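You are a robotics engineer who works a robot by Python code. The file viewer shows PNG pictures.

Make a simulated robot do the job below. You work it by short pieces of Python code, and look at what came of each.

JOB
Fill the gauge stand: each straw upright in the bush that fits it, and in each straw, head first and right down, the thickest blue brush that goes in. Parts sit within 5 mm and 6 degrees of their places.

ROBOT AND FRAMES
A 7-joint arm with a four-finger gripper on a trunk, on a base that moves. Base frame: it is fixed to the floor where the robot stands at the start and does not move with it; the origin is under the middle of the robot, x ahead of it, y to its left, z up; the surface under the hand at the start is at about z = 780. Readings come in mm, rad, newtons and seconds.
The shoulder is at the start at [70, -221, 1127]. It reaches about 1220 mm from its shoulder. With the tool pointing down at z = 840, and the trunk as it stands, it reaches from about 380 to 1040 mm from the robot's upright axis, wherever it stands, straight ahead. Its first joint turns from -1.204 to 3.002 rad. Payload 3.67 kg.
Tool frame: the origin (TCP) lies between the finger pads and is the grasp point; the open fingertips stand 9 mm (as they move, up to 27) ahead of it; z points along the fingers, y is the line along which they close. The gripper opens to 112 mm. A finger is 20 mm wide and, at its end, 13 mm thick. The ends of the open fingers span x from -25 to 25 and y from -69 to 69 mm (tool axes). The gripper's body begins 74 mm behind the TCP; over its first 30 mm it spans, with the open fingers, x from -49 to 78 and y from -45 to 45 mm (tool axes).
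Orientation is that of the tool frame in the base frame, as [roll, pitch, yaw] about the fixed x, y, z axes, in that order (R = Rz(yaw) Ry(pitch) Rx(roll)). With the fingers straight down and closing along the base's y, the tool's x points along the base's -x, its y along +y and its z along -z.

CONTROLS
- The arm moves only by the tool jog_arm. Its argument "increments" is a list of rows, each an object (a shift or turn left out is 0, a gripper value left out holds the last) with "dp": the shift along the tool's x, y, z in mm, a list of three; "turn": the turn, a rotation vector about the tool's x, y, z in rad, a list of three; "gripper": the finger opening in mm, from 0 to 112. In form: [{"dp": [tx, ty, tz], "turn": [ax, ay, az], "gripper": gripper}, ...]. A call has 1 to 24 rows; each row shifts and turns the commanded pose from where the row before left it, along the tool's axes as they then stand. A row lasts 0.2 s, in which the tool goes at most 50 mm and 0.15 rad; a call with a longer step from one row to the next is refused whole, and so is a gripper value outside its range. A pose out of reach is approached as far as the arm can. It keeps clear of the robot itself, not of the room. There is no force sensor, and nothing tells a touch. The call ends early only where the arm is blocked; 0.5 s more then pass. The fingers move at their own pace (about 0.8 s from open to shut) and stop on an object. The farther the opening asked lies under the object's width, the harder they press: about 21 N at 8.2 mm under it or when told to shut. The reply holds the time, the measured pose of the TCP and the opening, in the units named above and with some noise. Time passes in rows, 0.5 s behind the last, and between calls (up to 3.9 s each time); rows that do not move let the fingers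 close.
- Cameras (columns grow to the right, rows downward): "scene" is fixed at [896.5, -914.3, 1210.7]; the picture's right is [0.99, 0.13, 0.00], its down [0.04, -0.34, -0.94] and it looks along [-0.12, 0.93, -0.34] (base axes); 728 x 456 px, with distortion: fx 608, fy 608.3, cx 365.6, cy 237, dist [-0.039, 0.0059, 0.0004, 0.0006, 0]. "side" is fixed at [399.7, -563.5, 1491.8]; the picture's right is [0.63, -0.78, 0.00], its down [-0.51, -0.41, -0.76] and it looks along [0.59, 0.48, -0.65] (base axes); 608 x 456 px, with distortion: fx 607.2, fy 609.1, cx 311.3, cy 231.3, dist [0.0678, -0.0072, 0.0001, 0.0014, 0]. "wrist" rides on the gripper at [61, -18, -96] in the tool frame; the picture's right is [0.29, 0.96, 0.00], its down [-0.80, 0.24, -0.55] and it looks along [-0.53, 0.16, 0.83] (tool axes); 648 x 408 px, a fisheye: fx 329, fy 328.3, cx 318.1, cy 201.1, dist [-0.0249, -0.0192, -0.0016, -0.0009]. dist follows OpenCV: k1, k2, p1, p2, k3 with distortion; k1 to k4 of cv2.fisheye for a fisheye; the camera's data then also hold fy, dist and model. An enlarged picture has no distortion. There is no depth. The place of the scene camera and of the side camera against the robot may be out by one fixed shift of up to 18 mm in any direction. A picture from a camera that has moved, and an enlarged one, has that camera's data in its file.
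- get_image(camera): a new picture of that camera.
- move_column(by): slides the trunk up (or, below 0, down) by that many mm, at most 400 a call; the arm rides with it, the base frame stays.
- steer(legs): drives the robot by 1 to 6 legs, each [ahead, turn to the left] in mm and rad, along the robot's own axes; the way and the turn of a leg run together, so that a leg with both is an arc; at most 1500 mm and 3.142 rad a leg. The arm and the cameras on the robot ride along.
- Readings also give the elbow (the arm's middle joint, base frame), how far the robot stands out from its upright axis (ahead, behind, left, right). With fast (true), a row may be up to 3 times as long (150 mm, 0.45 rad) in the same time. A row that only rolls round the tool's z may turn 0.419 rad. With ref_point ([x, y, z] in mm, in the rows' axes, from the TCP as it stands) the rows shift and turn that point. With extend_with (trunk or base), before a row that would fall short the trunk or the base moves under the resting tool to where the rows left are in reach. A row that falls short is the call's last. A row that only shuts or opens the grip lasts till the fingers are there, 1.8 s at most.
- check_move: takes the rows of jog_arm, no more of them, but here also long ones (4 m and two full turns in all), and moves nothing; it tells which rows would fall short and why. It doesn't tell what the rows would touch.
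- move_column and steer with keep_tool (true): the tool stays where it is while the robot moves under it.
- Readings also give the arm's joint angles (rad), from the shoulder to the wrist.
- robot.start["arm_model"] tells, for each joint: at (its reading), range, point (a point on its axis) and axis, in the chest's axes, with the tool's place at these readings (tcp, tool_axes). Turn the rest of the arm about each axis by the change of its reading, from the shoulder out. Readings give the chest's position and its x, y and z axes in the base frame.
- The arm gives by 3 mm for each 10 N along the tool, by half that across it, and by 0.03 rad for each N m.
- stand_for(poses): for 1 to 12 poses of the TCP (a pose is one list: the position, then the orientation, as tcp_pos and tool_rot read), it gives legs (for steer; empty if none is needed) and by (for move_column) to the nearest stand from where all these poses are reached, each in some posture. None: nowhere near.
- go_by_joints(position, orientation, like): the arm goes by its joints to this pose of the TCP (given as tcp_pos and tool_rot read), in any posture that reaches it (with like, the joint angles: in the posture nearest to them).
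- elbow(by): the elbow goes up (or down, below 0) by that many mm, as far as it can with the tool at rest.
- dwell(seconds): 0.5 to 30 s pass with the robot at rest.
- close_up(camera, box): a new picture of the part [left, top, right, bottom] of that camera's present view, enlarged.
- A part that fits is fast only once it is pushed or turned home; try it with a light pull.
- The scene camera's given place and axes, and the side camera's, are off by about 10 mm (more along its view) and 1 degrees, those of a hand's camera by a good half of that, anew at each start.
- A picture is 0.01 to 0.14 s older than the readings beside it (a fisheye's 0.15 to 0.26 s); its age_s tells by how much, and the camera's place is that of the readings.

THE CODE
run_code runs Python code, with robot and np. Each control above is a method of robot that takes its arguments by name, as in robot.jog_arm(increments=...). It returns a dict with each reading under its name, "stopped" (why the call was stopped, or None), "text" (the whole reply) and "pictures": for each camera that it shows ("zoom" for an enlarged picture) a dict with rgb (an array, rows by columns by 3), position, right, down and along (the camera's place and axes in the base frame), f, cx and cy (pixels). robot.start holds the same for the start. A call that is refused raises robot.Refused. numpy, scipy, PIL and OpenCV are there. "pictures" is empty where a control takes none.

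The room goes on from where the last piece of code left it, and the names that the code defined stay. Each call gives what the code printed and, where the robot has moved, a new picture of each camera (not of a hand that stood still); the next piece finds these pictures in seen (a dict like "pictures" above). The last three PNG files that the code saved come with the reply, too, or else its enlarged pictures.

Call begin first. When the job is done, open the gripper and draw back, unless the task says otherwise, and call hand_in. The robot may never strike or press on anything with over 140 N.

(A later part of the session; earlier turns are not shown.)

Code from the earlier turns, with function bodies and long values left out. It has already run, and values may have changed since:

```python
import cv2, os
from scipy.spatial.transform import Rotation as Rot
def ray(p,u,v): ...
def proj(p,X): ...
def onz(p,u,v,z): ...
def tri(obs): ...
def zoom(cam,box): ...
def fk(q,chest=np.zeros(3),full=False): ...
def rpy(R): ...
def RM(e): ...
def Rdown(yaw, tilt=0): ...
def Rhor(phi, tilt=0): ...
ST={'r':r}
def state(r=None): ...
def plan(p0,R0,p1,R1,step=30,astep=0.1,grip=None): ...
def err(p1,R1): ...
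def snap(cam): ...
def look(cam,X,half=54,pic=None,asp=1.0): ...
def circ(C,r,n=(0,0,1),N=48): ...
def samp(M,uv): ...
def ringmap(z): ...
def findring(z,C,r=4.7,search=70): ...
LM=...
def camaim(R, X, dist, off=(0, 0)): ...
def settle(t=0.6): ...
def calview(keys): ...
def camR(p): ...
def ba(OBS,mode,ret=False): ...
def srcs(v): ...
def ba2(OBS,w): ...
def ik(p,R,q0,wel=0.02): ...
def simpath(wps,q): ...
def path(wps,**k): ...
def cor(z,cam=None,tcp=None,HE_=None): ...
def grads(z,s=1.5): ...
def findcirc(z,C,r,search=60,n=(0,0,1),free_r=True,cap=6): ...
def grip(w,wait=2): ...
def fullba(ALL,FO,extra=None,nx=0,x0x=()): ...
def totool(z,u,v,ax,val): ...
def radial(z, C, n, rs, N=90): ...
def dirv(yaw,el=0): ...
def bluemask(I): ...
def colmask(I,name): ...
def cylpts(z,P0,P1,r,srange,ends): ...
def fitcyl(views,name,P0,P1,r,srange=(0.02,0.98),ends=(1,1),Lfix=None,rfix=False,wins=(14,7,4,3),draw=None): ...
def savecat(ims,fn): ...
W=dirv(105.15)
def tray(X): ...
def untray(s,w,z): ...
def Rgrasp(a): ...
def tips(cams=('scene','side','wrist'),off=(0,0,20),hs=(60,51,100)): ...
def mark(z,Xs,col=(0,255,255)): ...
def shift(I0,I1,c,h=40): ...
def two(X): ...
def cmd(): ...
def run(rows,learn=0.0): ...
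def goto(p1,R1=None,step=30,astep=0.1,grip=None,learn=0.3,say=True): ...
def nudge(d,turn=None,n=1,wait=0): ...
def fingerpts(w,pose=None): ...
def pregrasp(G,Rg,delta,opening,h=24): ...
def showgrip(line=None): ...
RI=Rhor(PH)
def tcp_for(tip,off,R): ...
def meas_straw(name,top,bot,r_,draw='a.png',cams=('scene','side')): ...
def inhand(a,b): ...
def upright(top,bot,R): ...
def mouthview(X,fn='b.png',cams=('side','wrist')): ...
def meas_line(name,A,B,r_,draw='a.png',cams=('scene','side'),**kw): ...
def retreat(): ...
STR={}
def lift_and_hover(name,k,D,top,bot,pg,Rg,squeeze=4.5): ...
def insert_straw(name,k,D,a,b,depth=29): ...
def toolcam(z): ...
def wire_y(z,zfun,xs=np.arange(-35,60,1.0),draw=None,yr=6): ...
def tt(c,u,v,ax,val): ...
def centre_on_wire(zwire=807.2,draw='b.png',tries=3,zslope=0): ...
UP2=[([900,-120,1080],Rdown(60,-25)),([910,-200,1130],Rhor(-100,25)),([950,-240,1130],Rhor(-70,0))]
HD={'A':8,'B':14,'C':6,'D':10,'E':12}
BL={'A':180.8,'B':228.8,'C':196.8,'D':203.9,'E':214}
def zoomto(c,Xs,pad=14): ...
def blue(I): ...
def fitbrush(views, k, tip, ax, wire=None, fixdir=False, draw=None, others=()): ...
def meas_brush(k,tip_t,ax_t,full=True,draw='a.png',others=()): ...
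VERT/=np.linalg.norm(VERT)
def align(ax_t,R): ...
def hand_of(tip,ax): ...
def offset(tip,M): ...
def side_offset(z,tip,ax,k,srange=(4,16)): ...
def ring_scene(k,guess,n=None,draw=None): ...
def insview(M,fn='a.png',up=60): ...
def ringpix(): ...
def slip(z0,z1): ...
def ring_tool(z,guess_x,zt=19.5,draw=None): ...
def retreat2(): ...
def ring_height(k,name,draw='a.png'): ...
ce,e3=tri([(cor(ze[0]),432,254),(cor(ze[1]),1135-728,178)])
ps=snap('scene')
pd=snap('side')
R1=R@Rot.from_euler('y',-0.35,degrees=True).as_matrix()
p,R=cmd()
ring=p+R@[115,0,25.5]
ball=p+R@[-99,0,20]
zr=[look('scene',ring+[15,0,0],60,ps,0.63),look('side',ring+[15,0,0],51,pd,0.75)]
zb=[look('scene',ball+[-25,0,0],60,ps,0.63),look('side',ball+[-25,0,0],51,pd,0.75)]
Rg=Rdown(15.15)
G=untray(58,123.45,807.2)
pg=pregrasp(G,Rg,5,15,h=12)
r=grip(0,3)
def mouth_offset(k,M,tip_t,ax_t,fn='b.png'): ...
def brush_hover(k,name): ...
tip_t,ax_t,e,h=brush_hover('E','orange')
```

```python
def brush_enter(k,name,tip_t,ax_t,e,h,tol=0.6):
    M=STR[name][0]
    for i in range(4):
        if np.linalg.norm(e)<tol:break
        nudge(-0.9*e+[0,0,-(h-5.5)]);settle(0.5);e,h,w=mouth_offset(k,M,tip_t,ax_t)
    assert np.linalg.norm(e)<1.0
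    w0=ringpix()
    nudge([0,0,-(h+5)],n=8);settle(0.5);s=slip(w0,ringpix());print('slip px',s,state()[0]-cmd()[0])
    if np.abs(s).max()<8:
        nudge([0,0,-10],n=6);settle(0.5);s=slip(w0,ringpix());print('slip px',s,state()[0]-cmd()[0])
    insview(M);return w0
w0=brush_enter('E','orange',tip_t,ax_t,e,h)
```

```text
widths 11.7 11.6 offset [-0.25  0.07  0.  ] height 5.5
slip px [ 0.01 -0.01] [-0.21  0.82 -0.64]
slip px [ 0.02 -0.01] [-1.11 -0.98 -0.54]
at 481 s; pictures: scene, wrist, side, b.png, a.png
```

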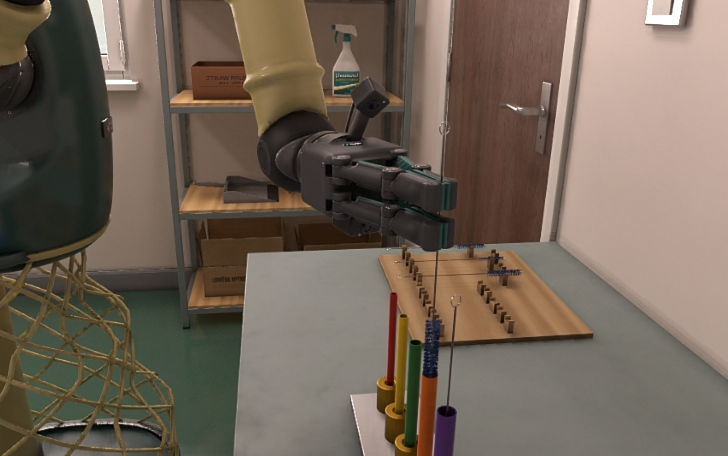

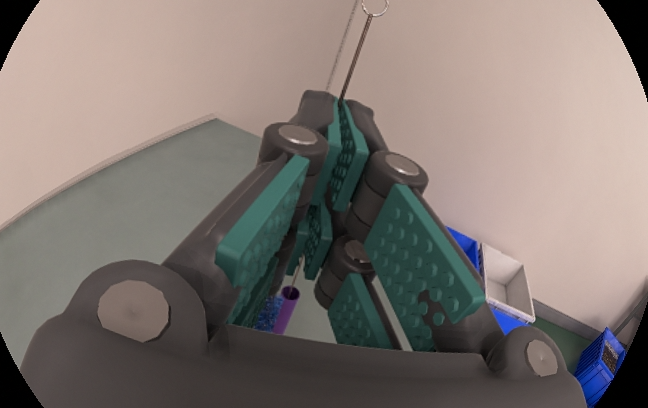

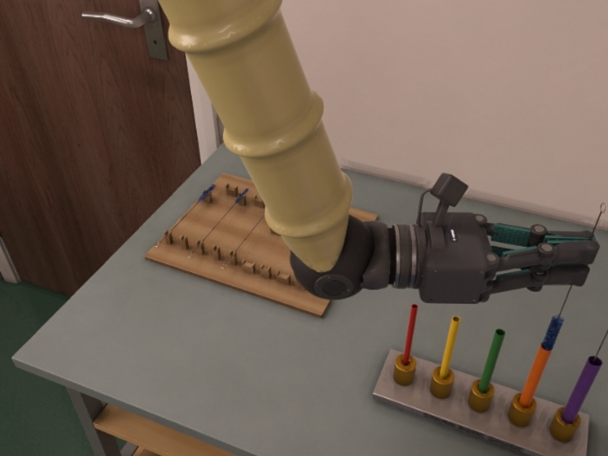

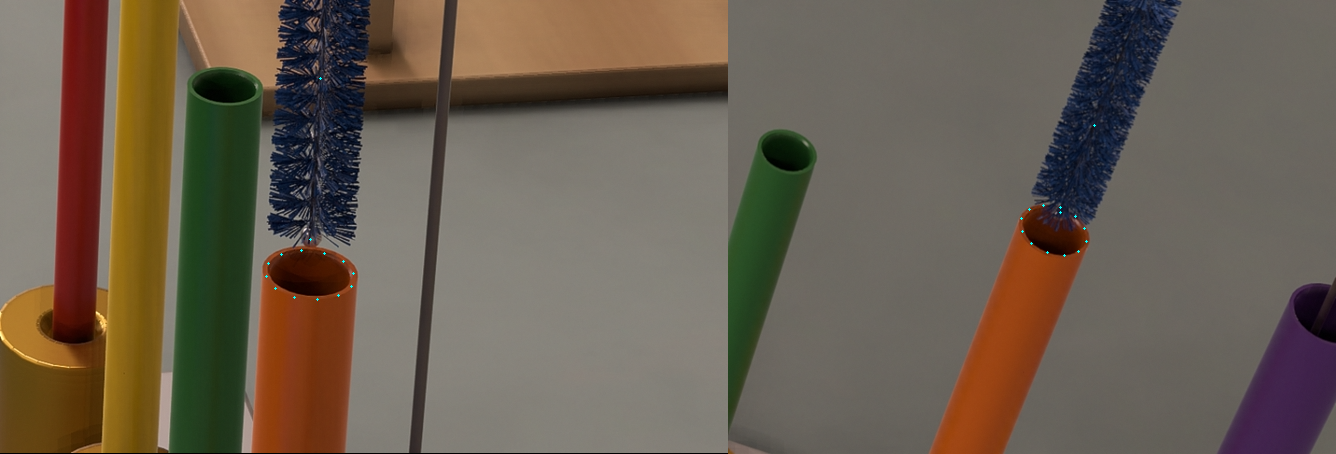

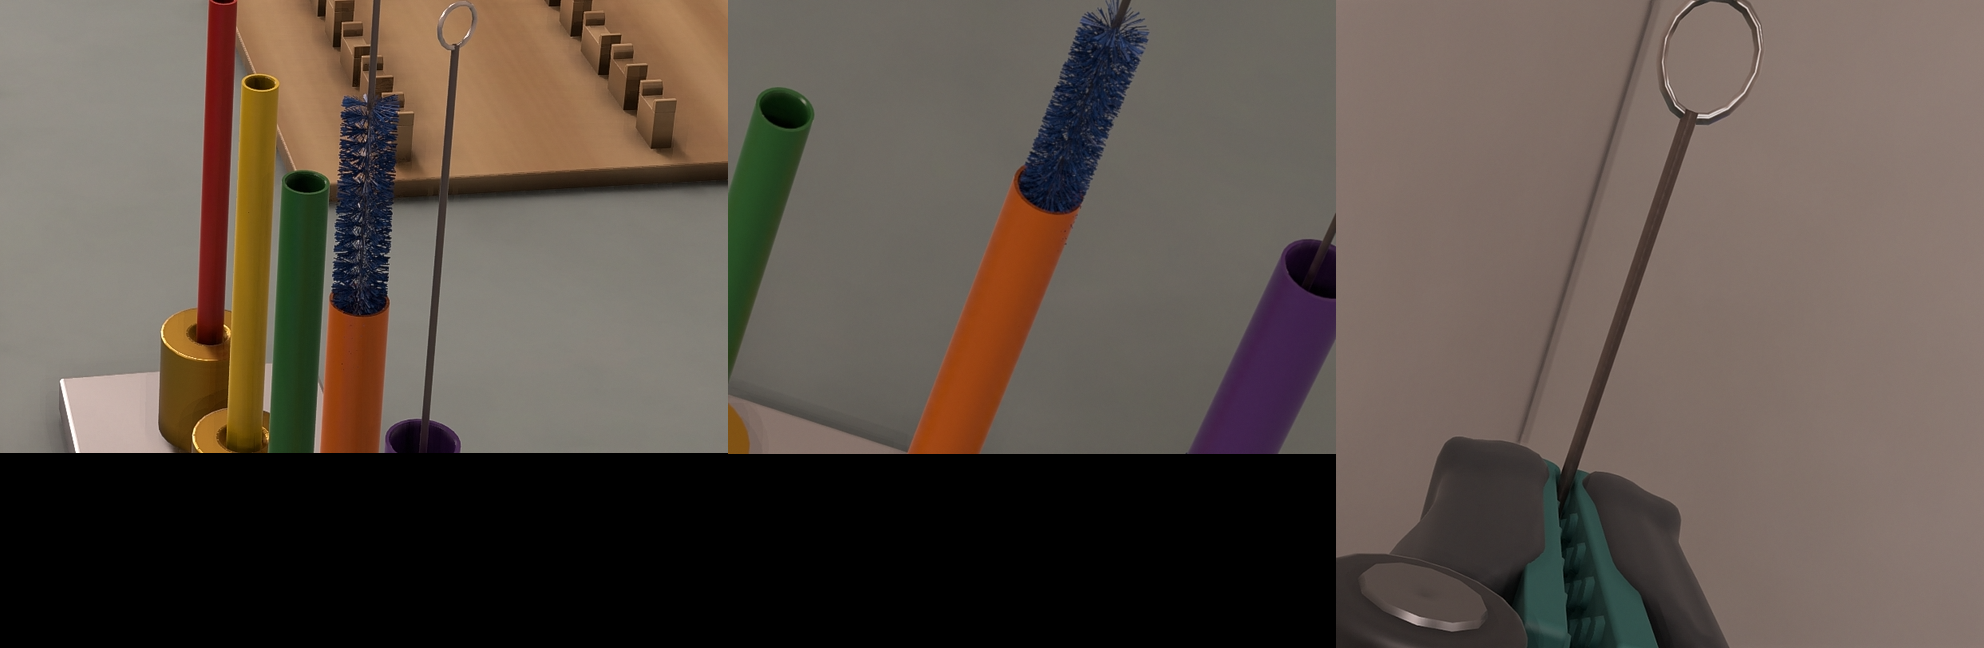

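```python
def brush_finish(k,name,w0,zend=988):
    while cmd()[0][2]>zend+0.1:
        d=min(30,cmd()[0][2]-zend);nudge([0,0,-d],n=int(np.ceil(d/3)));settle(0.5);s=slip(w0,ringpix());print(round(cmd()[0][2],1),'slip px',s)
        assert np.abs(s).max()<20
    grip(22,5);settle()
    p,R=cmd();z=look('wrist',p+R@[0,0,19],110);im2=zoomto('scene',[STR[name][0]-[0,0,20],STR[name][0]+[0,0,120]]);savecat([im2,z],'c.png')
w_=brush_finish('E','orange',w0)
```

```text
1039.1 slip px [ 0.03 -0.03]
1009.1 slip px [ 0.04 -0.05]
988.0 slip px [ 0.04 -0.07]
at 492 s; pictures: scene, wrist, side, c.png
```

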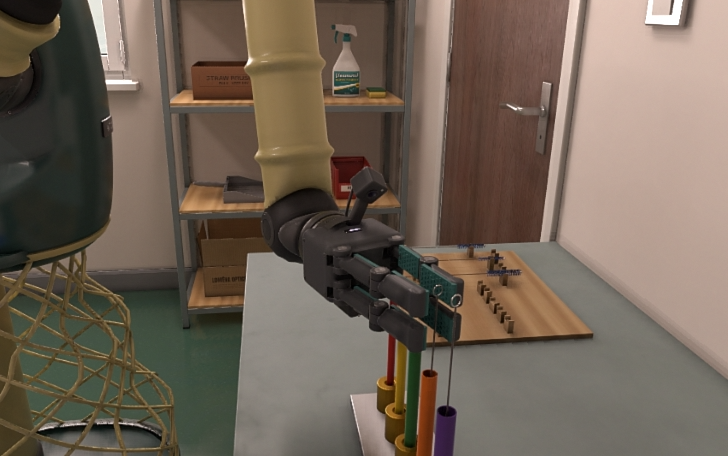

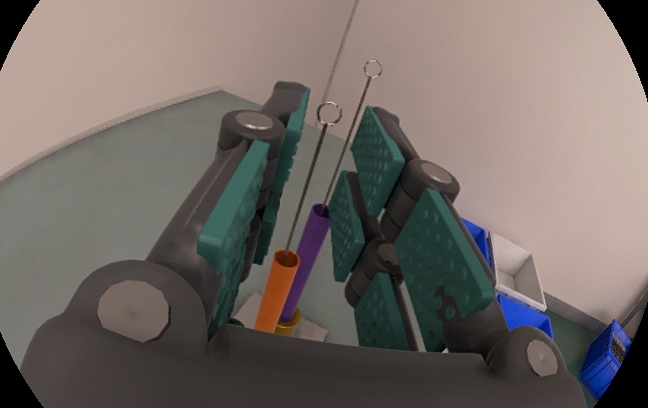

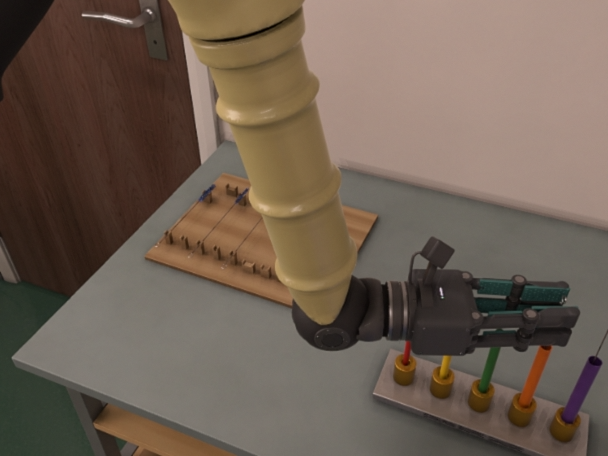

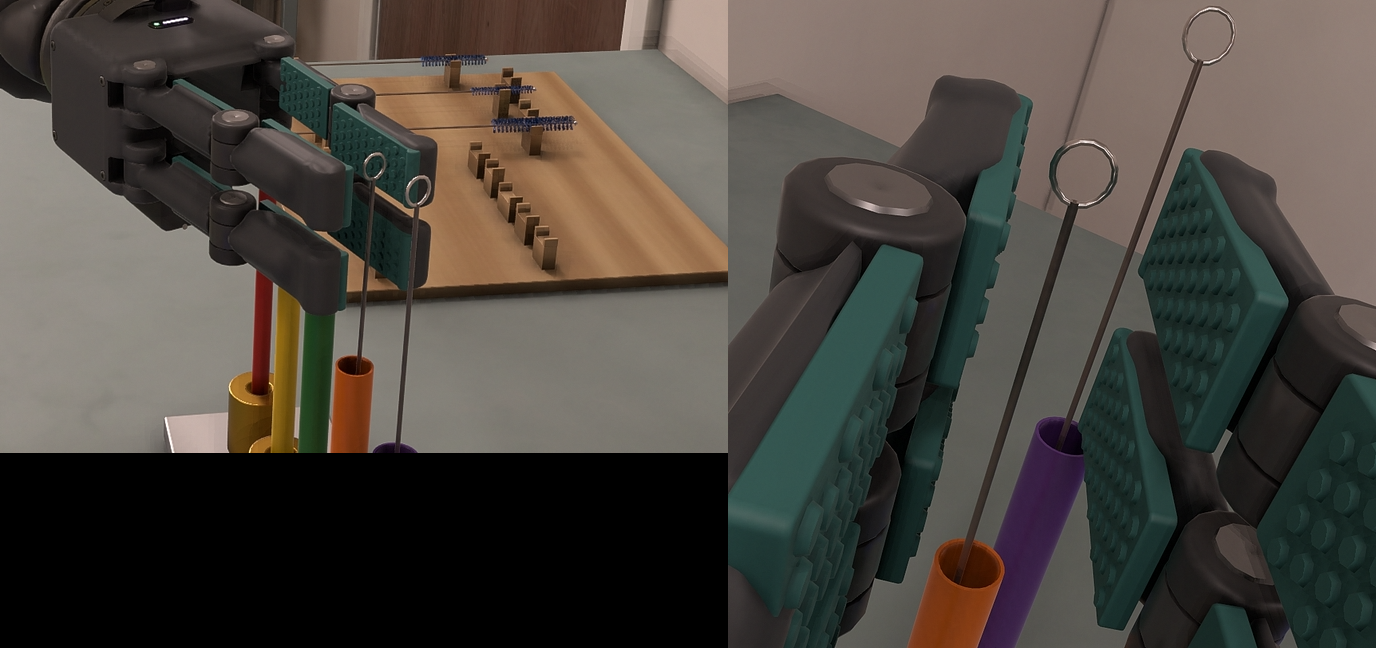

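```python
def brush_grip(w):
    Rg=Rdown(15.15);G=untray(58,w,807.2)
    goto(G+[0,0,130],Rg,say=False);pg=pregrasp(G,Rg,5,15,h=14)
    goto(pg,Rg,step=4,learn=0);settle()
    z=centre_on_wire()
    r=grip(0,3);print('width',r['grip_width'])
    savecat(tips(),'c.png')
retreat2();r=path(UP2[::-1],say=False)
X,_=ring_height('E','orange')
brush_grip(92.6)
```

```text
E ring [ 902.88 -488.48 1007.9 ] expected [ 901.22 -488.48 1008.48] tip above straw bottom -0.5798267626546476
at [910.4   0.3 853. ] err [-0.62 -0.36  0.7 ] [-0.01  0.17 -0.07] g 14.7 q [ 2.34  0.16  0.11  1.79 -0.35 -0.58  0.26]
at [910.7   0.9 841.6] err [-0.92 -0.96  0.1 ] [ 0.    0.12 -0.07] g 14.7 q [ 2.32  0.16  0.11  1.78 -0.36 -0.56  0.26]
at [909.9  -0.5 828.9] err [-0.12  0.44 -1.2 ] [-0.01  0.17 -0.07] g 14.7 q [ 2.3   0.16  0.1   1.78 -0.36 -0.55  0.26]
wire 11.2 0.7 0.006
width 0.2
at 509 s; pictures: scene, wrist, side, a.png, b.png, c.png
```

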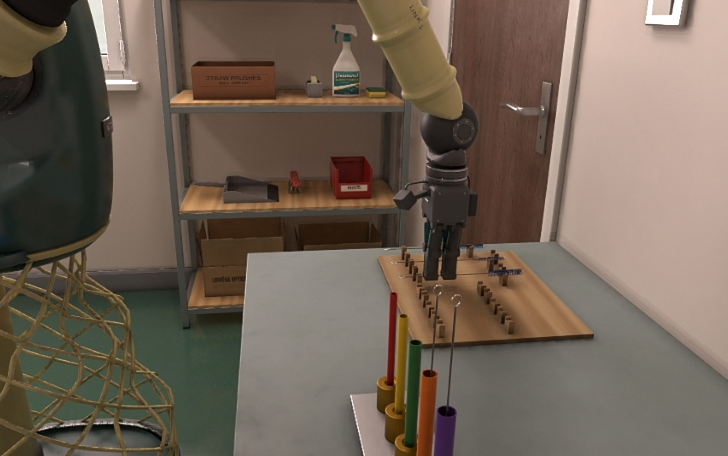

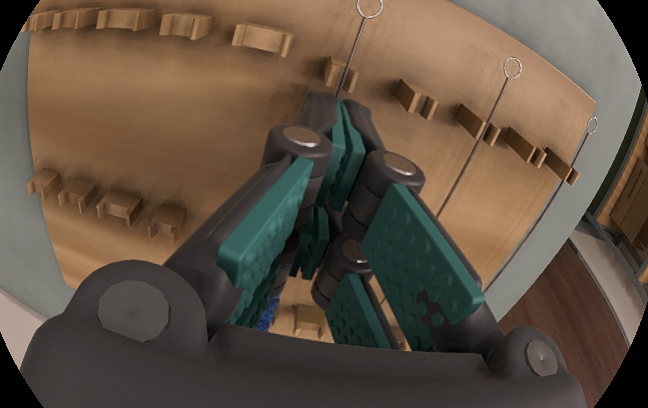

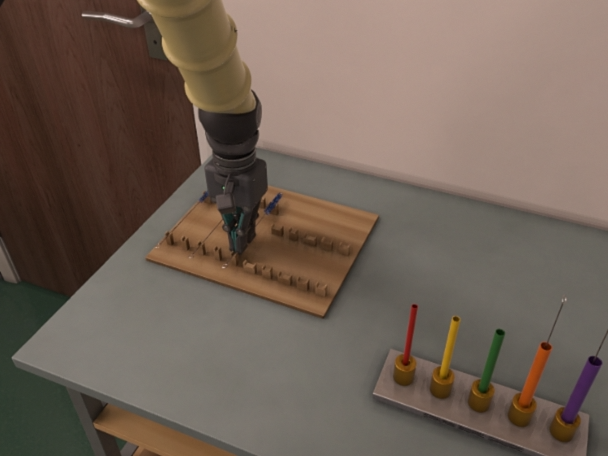

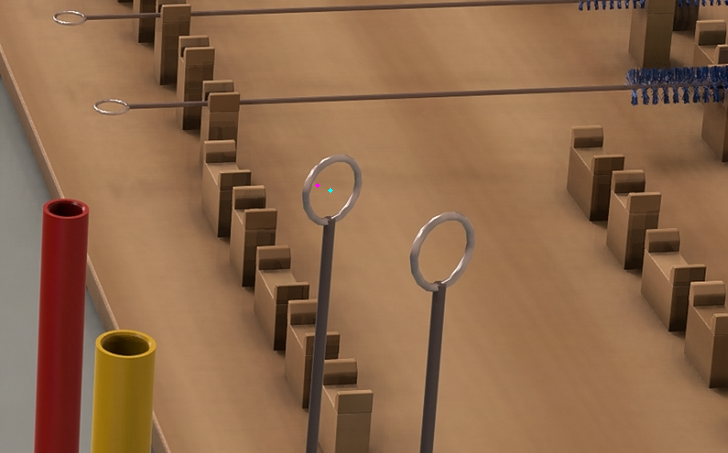

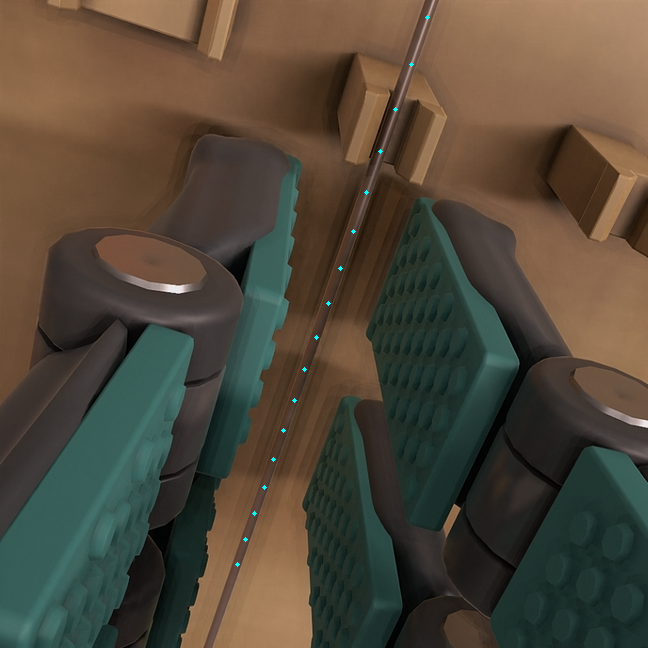

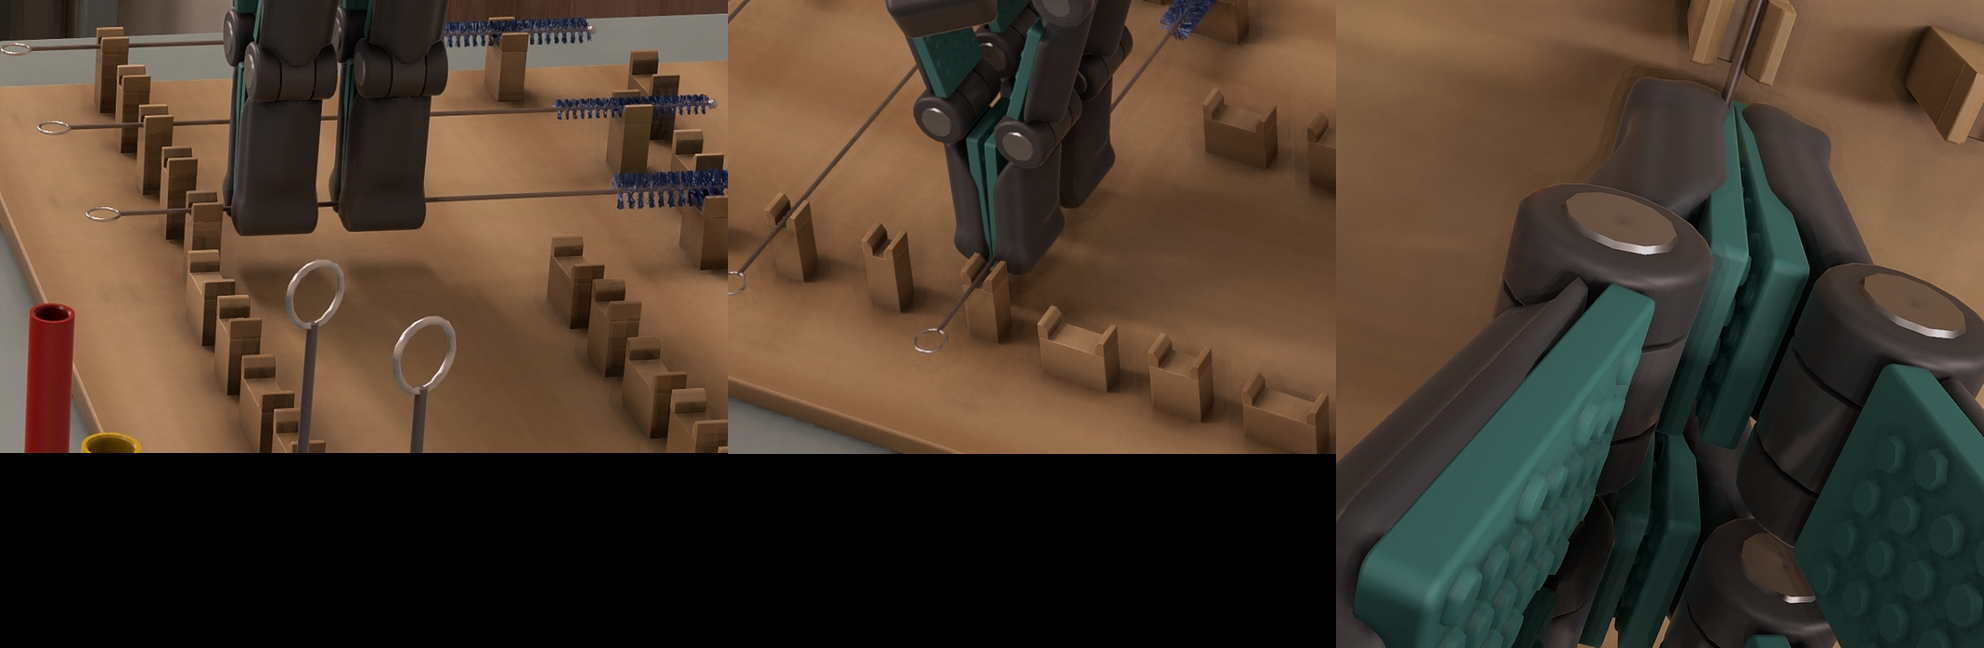

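```python
r=settle(1.0);print(r['grip_width'],state()[0]-cmd()[0])
p,R=cmd()
z=look('wrist',p+R@[28,0,20],54);z2=look('wrist',p+R@[50,0,20],70);savecat([z,z2],'a.png')
c=toolcam(z2);print(ring_tool(ringpix(),63,20.5))
ps=snap('scene');pd=snap('side')
ze=[look('scene',LM['E'],60,ps,0.63),look('side',LM['E'],51,pd,0.75)];savecat([mark(z_,[ce]) for z_ in ze],'b.png')
ze=[look('scene',LM['A'],60,ps,0.63),look('side',LM['A'],51,pd,0.75)];savecat([mark(z_,[LM['A'],LM['C'],LM['D']]) for z_ in ze],'c.png')
```

```text
0.2 [0.52 0.06 0.7 ]
(np.float64(7.199754097150094), np.float64(59.5), np.float64(-1.0))
at 510 s; pictures: scene, wrist, side, a.png, b.png, c.png
```

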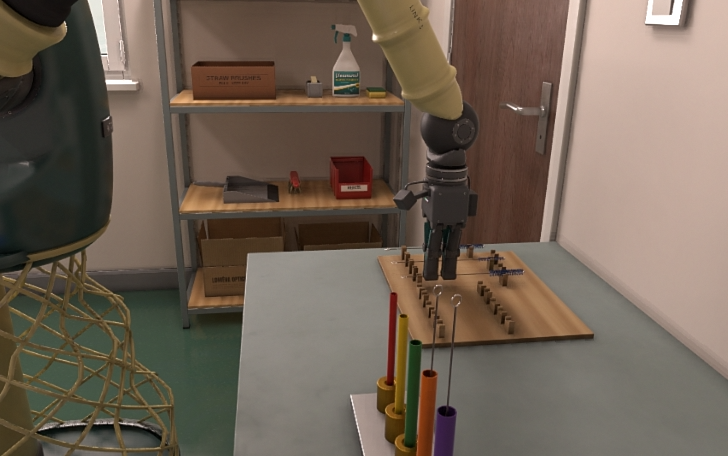

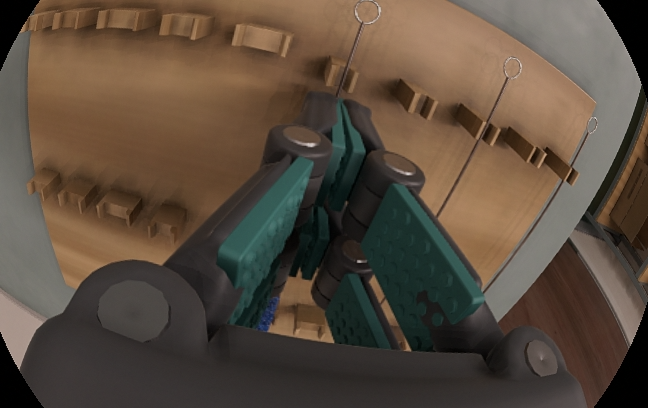

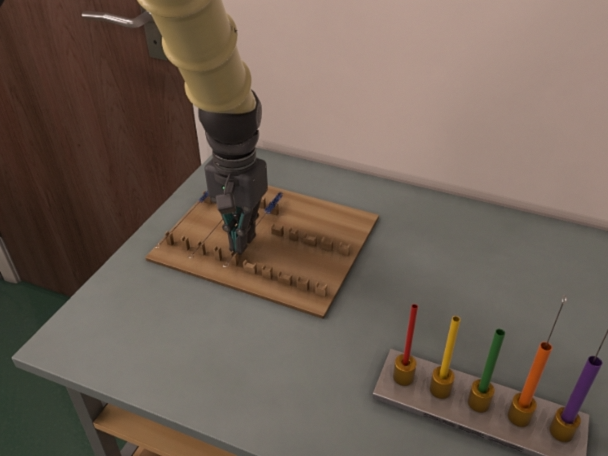

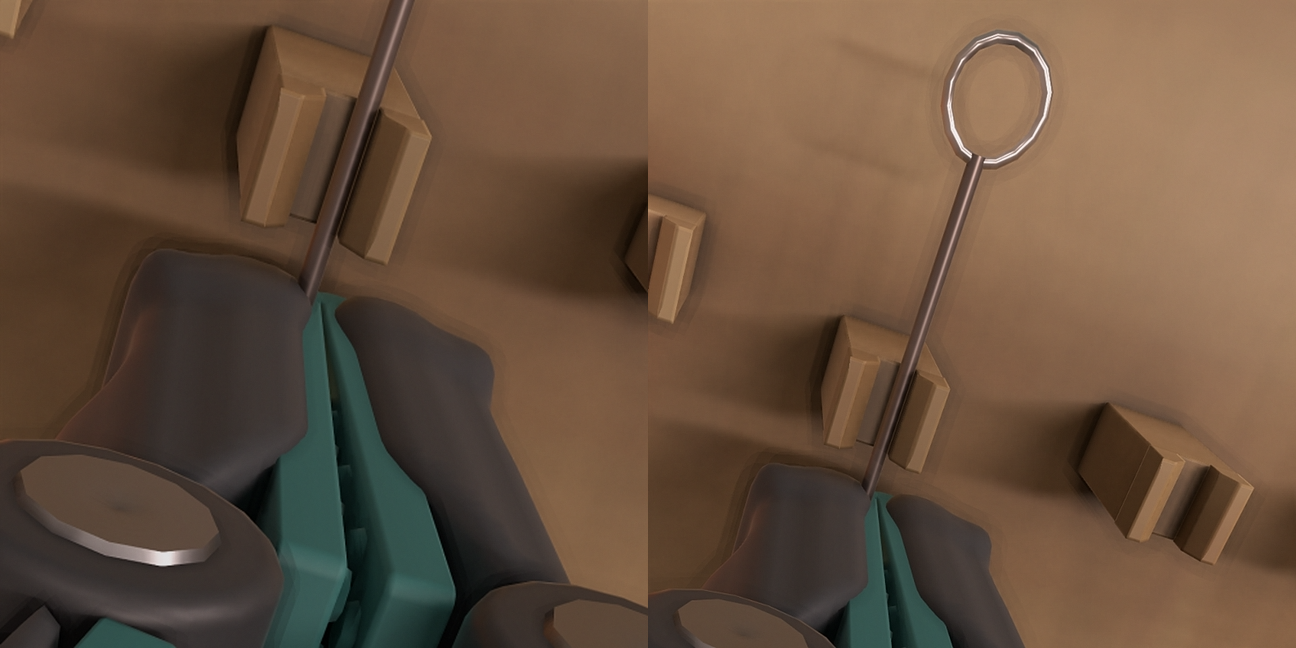

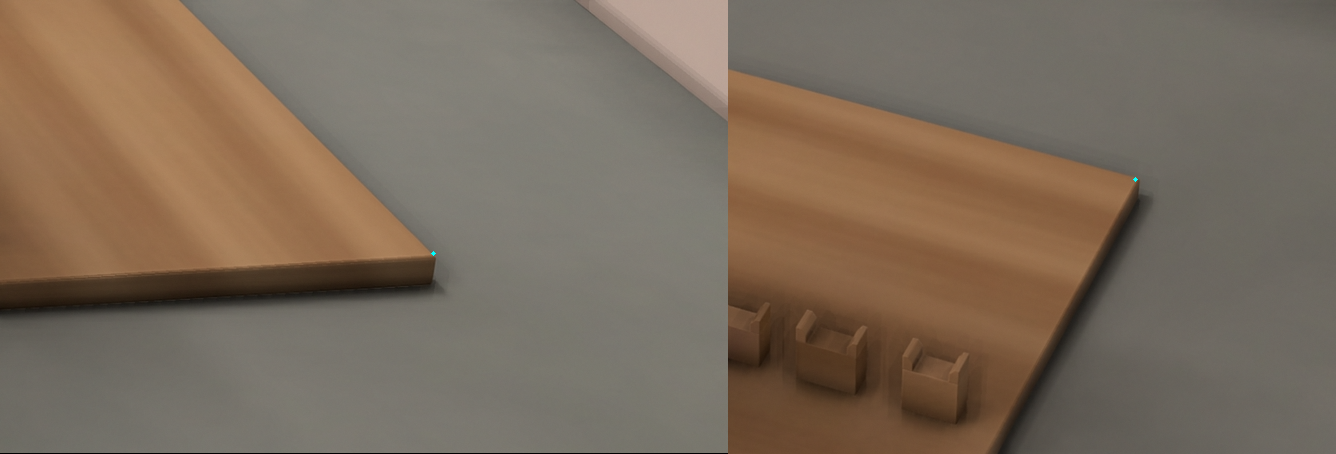

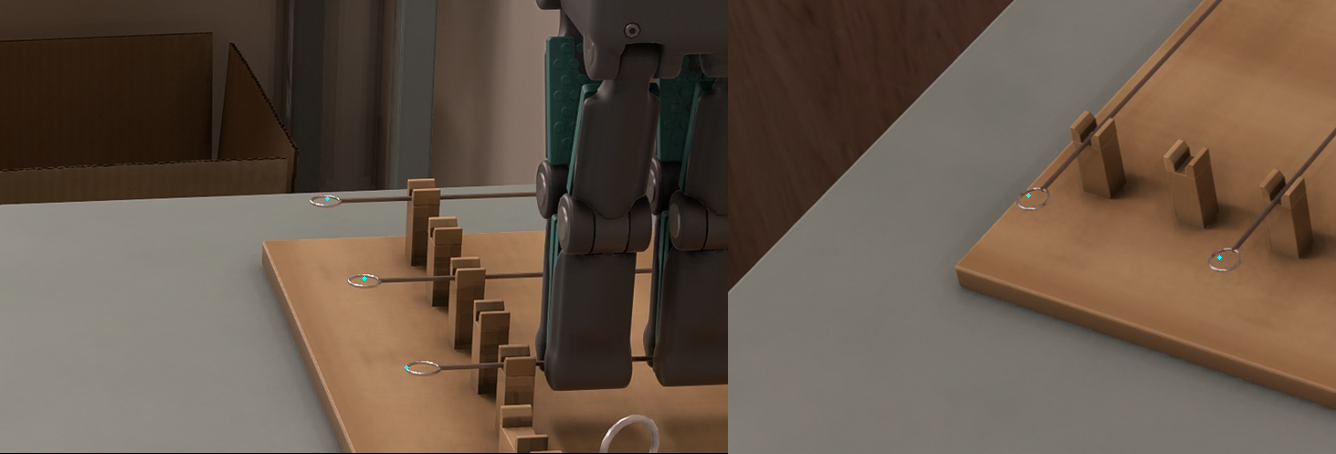

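```python
r=grip(8,1);print(r['grip_width'])
p,R=cmd()
z=look('wrist',p+R@[28,0,20],54);z2=look('wrist',p+R@[10,0,20],110);savecat([z,z2],'a.png')
savecat(tips(cams=('scene','side')),'b.png')
```

```text
8.0
at 511 s; pictures: scene, wrist, side, a.png, b.png
```

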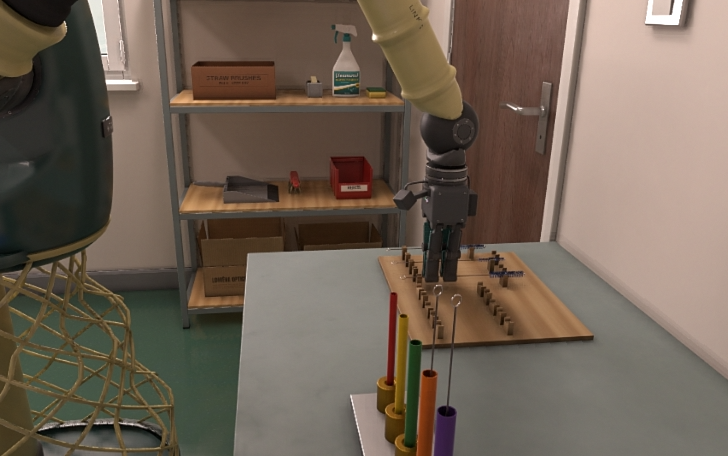

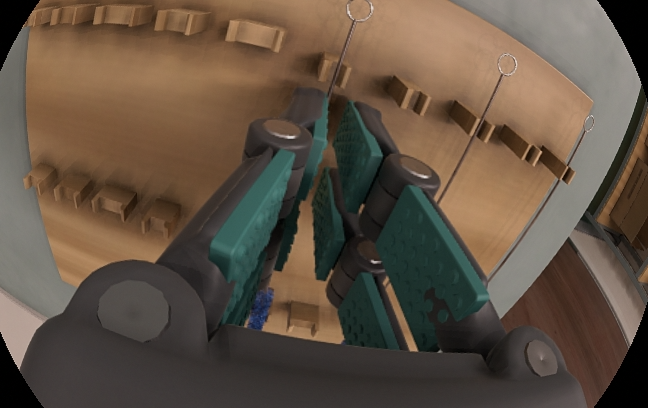

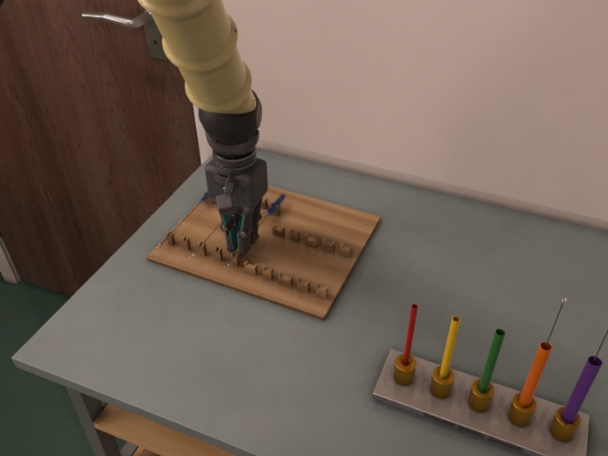

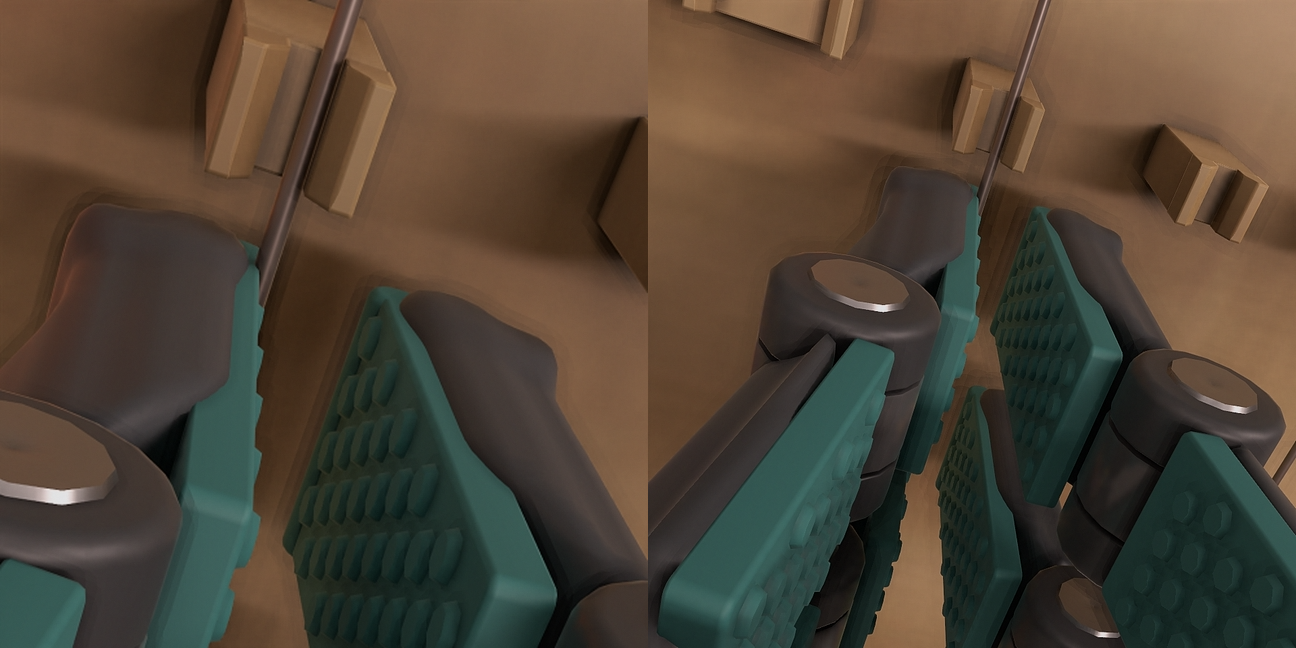

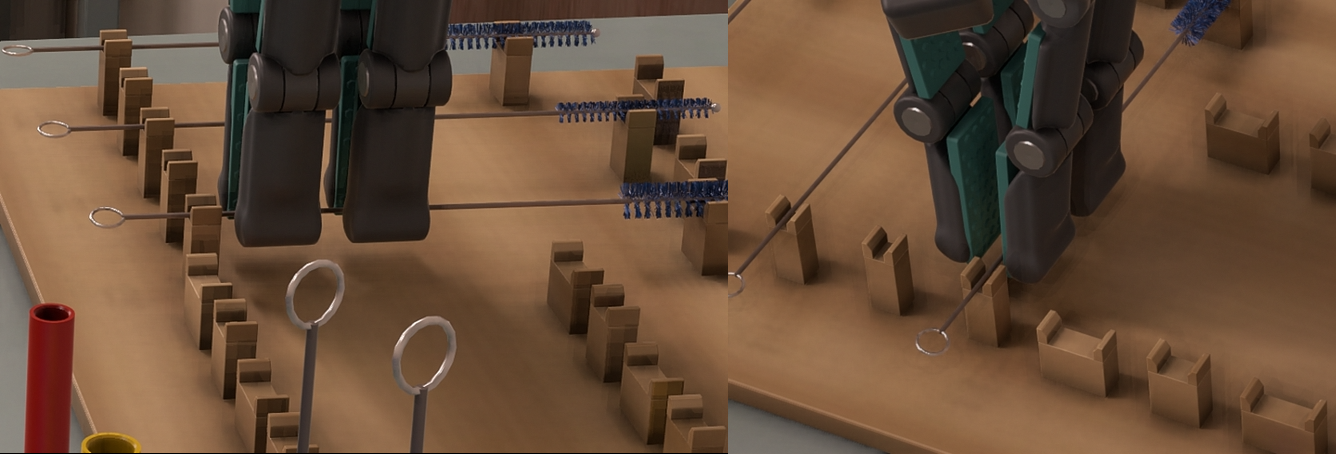

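```python
pw=snap('wrist');pw['cam']='wrist'
zh=look('wrist',p+R@[-90,-3,20],54,pw);savecat([zh],'a.png')
c=toolcam(z2)
print([tt(c,*uv,2,20.5) for uv in [(1043-648,0),(1012-648,103),(985-648,195)]])
print(ring_tool(ringpix(),59,20.5))
c=toolcam(zh);m=blue(zh['rgb']);vv,uu=np.nonzero(m);print(tt(c,uu.mean(),vv.mean(),2,21))
print(state()[0]-cmd()[0])
ps=snap('scene');pd=snap('side')
zb=[look('scene',untray(180,90,807),60,ps,0.63),look('side',untray(180,90,807),51,pd,0.75)];savecat(zb,'b.png')
```

```text
[array([49.45, -4.19, 20.5 ]), array([37.54, -4.  , 20.5 ]), array([25.57, -3.72, 20.5 ])]
(np.float64(6.992556338753009), np.float64(59.5), np.float64(-3.75))
[-103.69   -4.61   21.  ]
[ 0.22 -0.64  1.  ]
at 511 s; pictures: a.png, b.png
```

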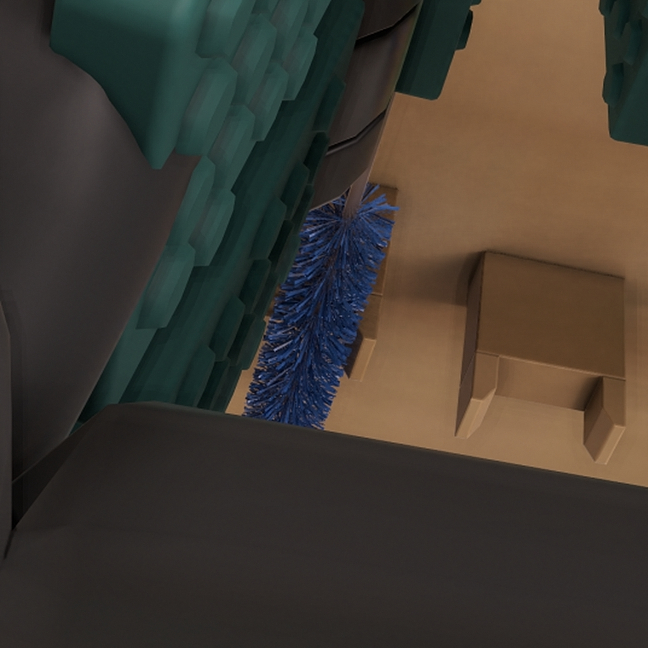

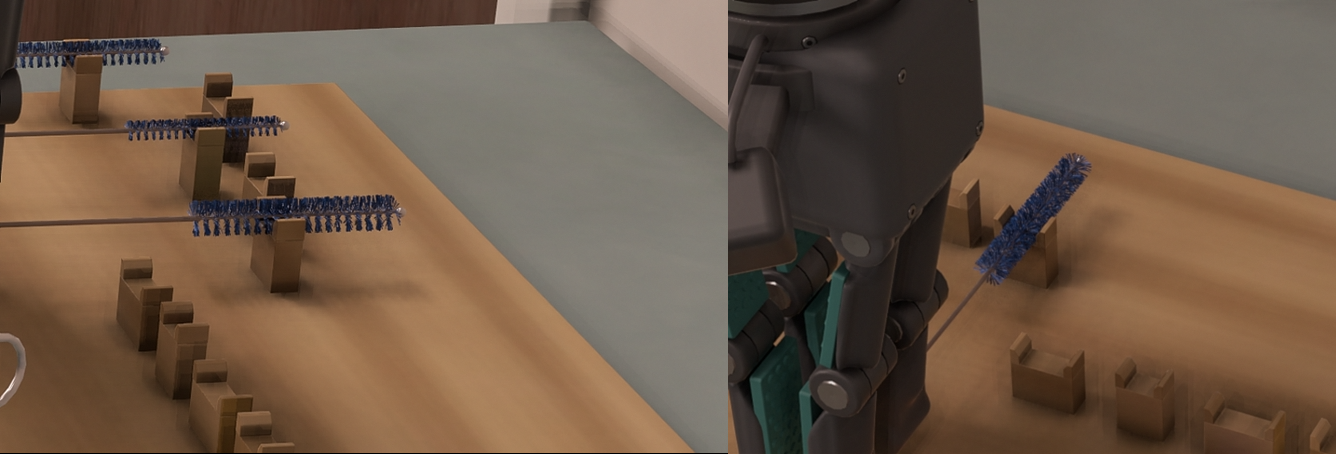

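```python
def dview(fa='a.png',fb='b.png'):
    p,R=cmd()
    z=look('wrist',p+R@[28,0,20],54);z2=look('wrist',p+R@[10,0,20],110);savecat([z,z2],fa)
    zs=[look('scene',untray(100,90,807),75,ps,0.63),look('side',untray(40,90,807),51,pd,0.75)];savecat(zs,fb)
    print(ring_tool(ringpix(),59,20.5),state()[0]-cmd()[0]);return zs
z_before=dview()
r=nudge([0,0,3],n=3);z_after=dview();savecat([z_before[0],z_after[0]],'c.png')
```

```text
(np.float64(7.010514229749404), np.float64(59.5), np.float64(-3.75)) [ 0.22 -0.64  1.  ]
(np.float64(6.828323085068263), np.float64(60.5), np.float64(-2.0)) [-0.38 -0.34 -0.9 ]
at 512 s; pictures: scene, wrist, side, a.png, b.png, c.png
```

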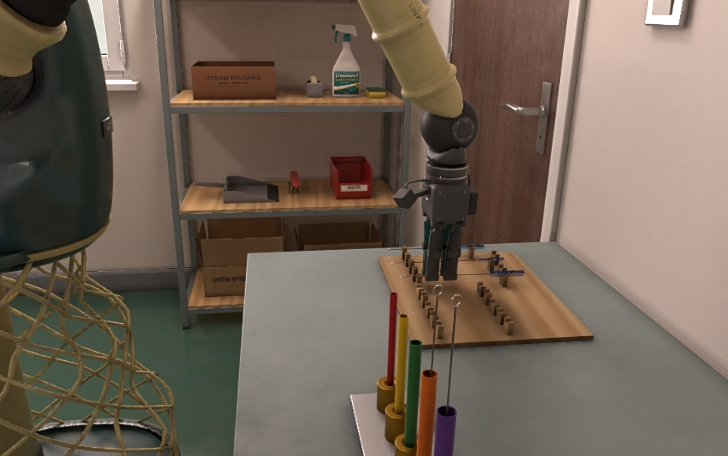

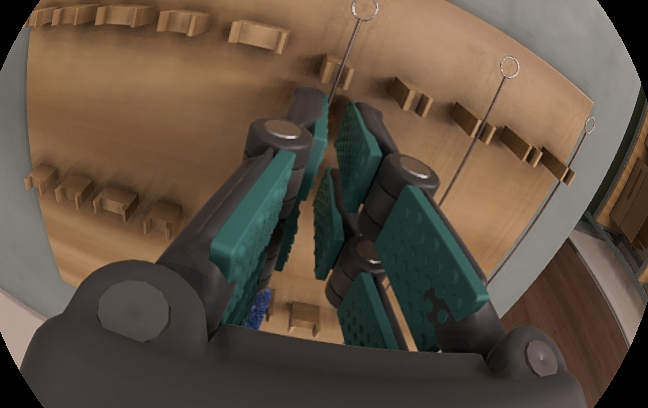

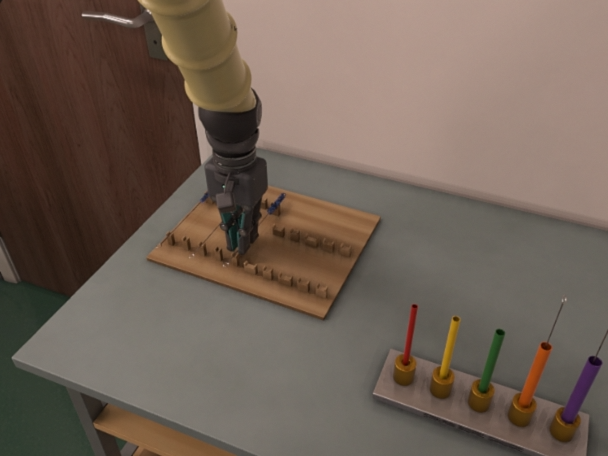

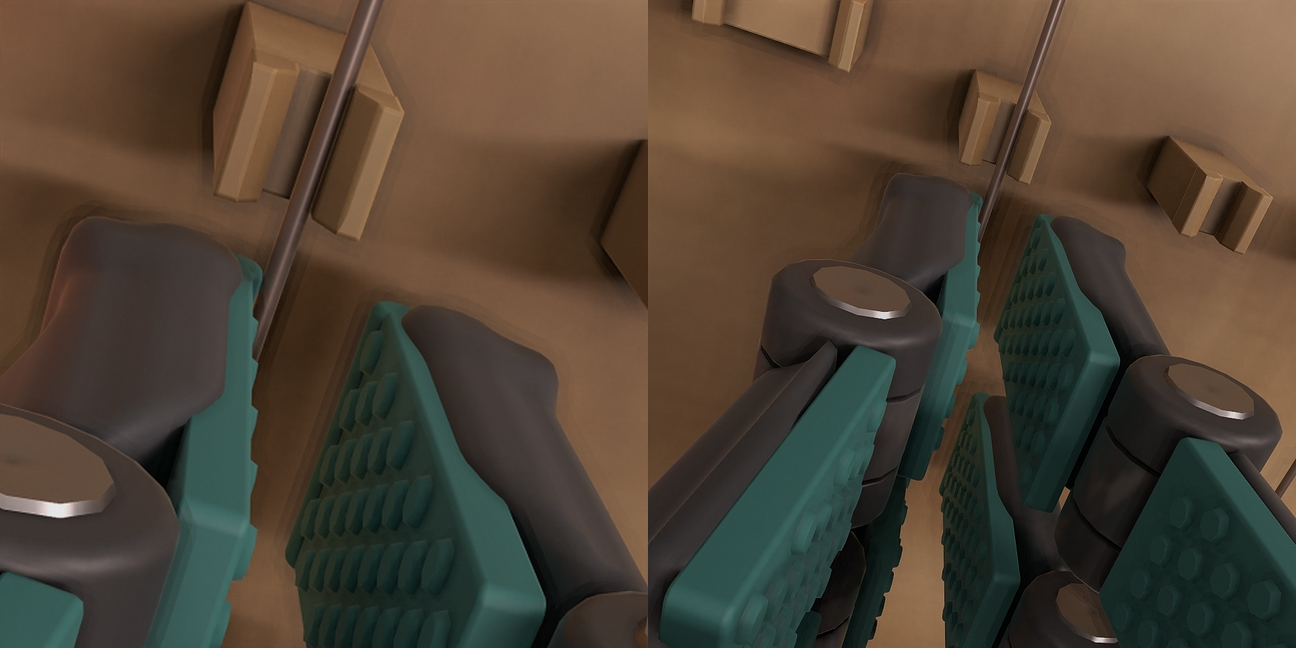

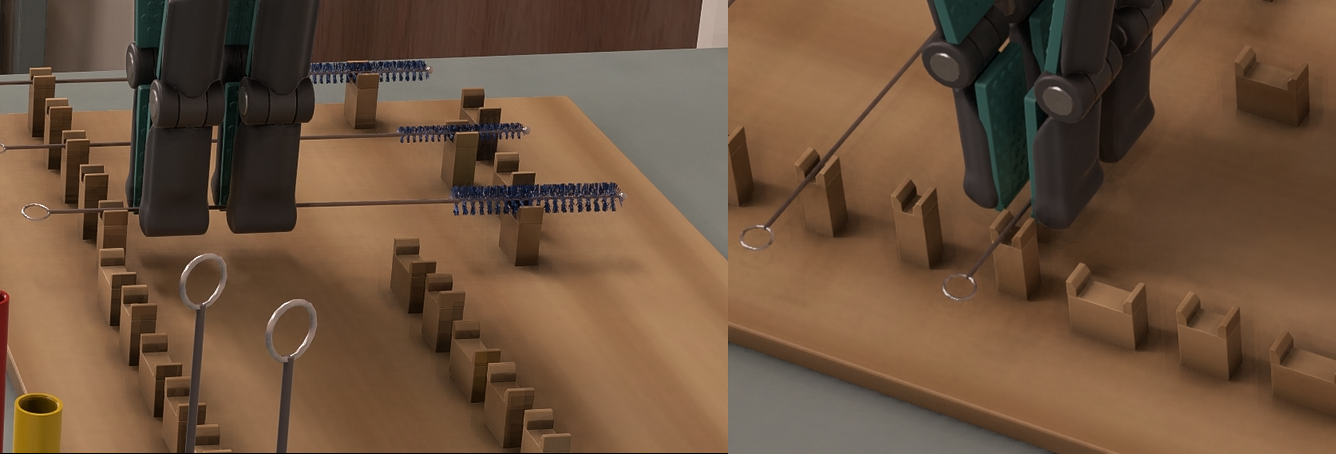

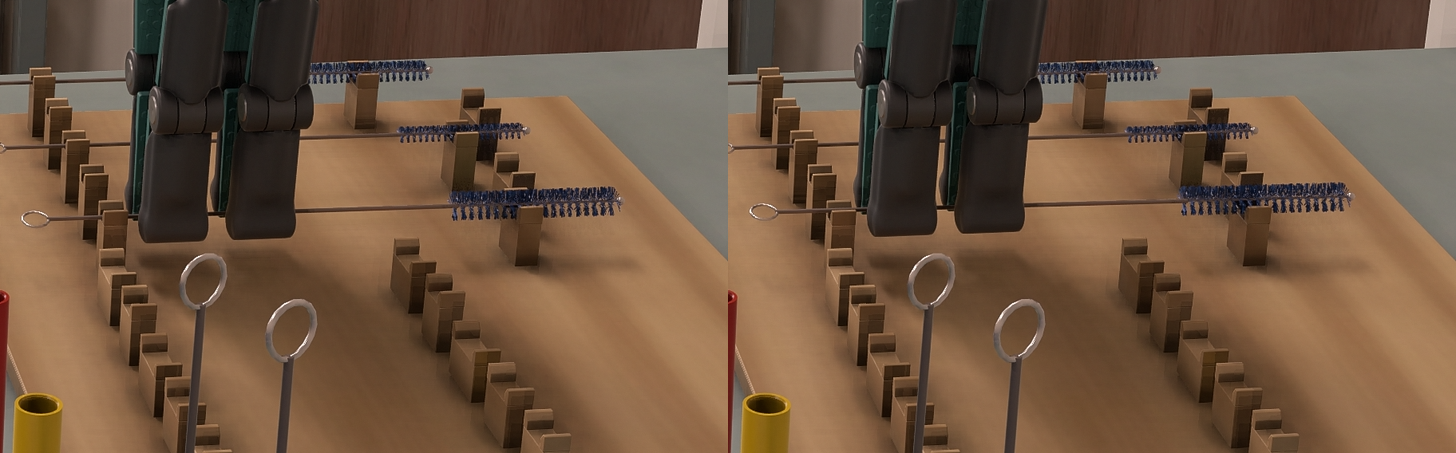

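```python
r=nudge([0,0,-3],n=3);z_before=dview();r=nudge([0,0,-2.5],n=3,wait=3);z_after=dview();savecat([z_before[0],z_after[0]],'c.png')
p,R=cmd();zh=look('wrist',p+R@[-90,-3,20],54);c=toolcam(zh);m=blue(zh['rgb']);vv,uu=np.nonzero(m);print(tt(c,uu.mean(),vv.mean(),2,19))
```

```text
(np.float64(6.793903141115145), np.float64(60.25), np.float64(-2.0)) [-0.88 -1.14  0.4 ]
(np.float64(6.636813879946799), np.float64(60.5), np.float64(-1.75)) [-0.78 -1.34  2.7 ]
[-101.13   -5.35   19.  ]
at 514 s; pictures: scene, wrist, side, a.png, b.png, c.png
```

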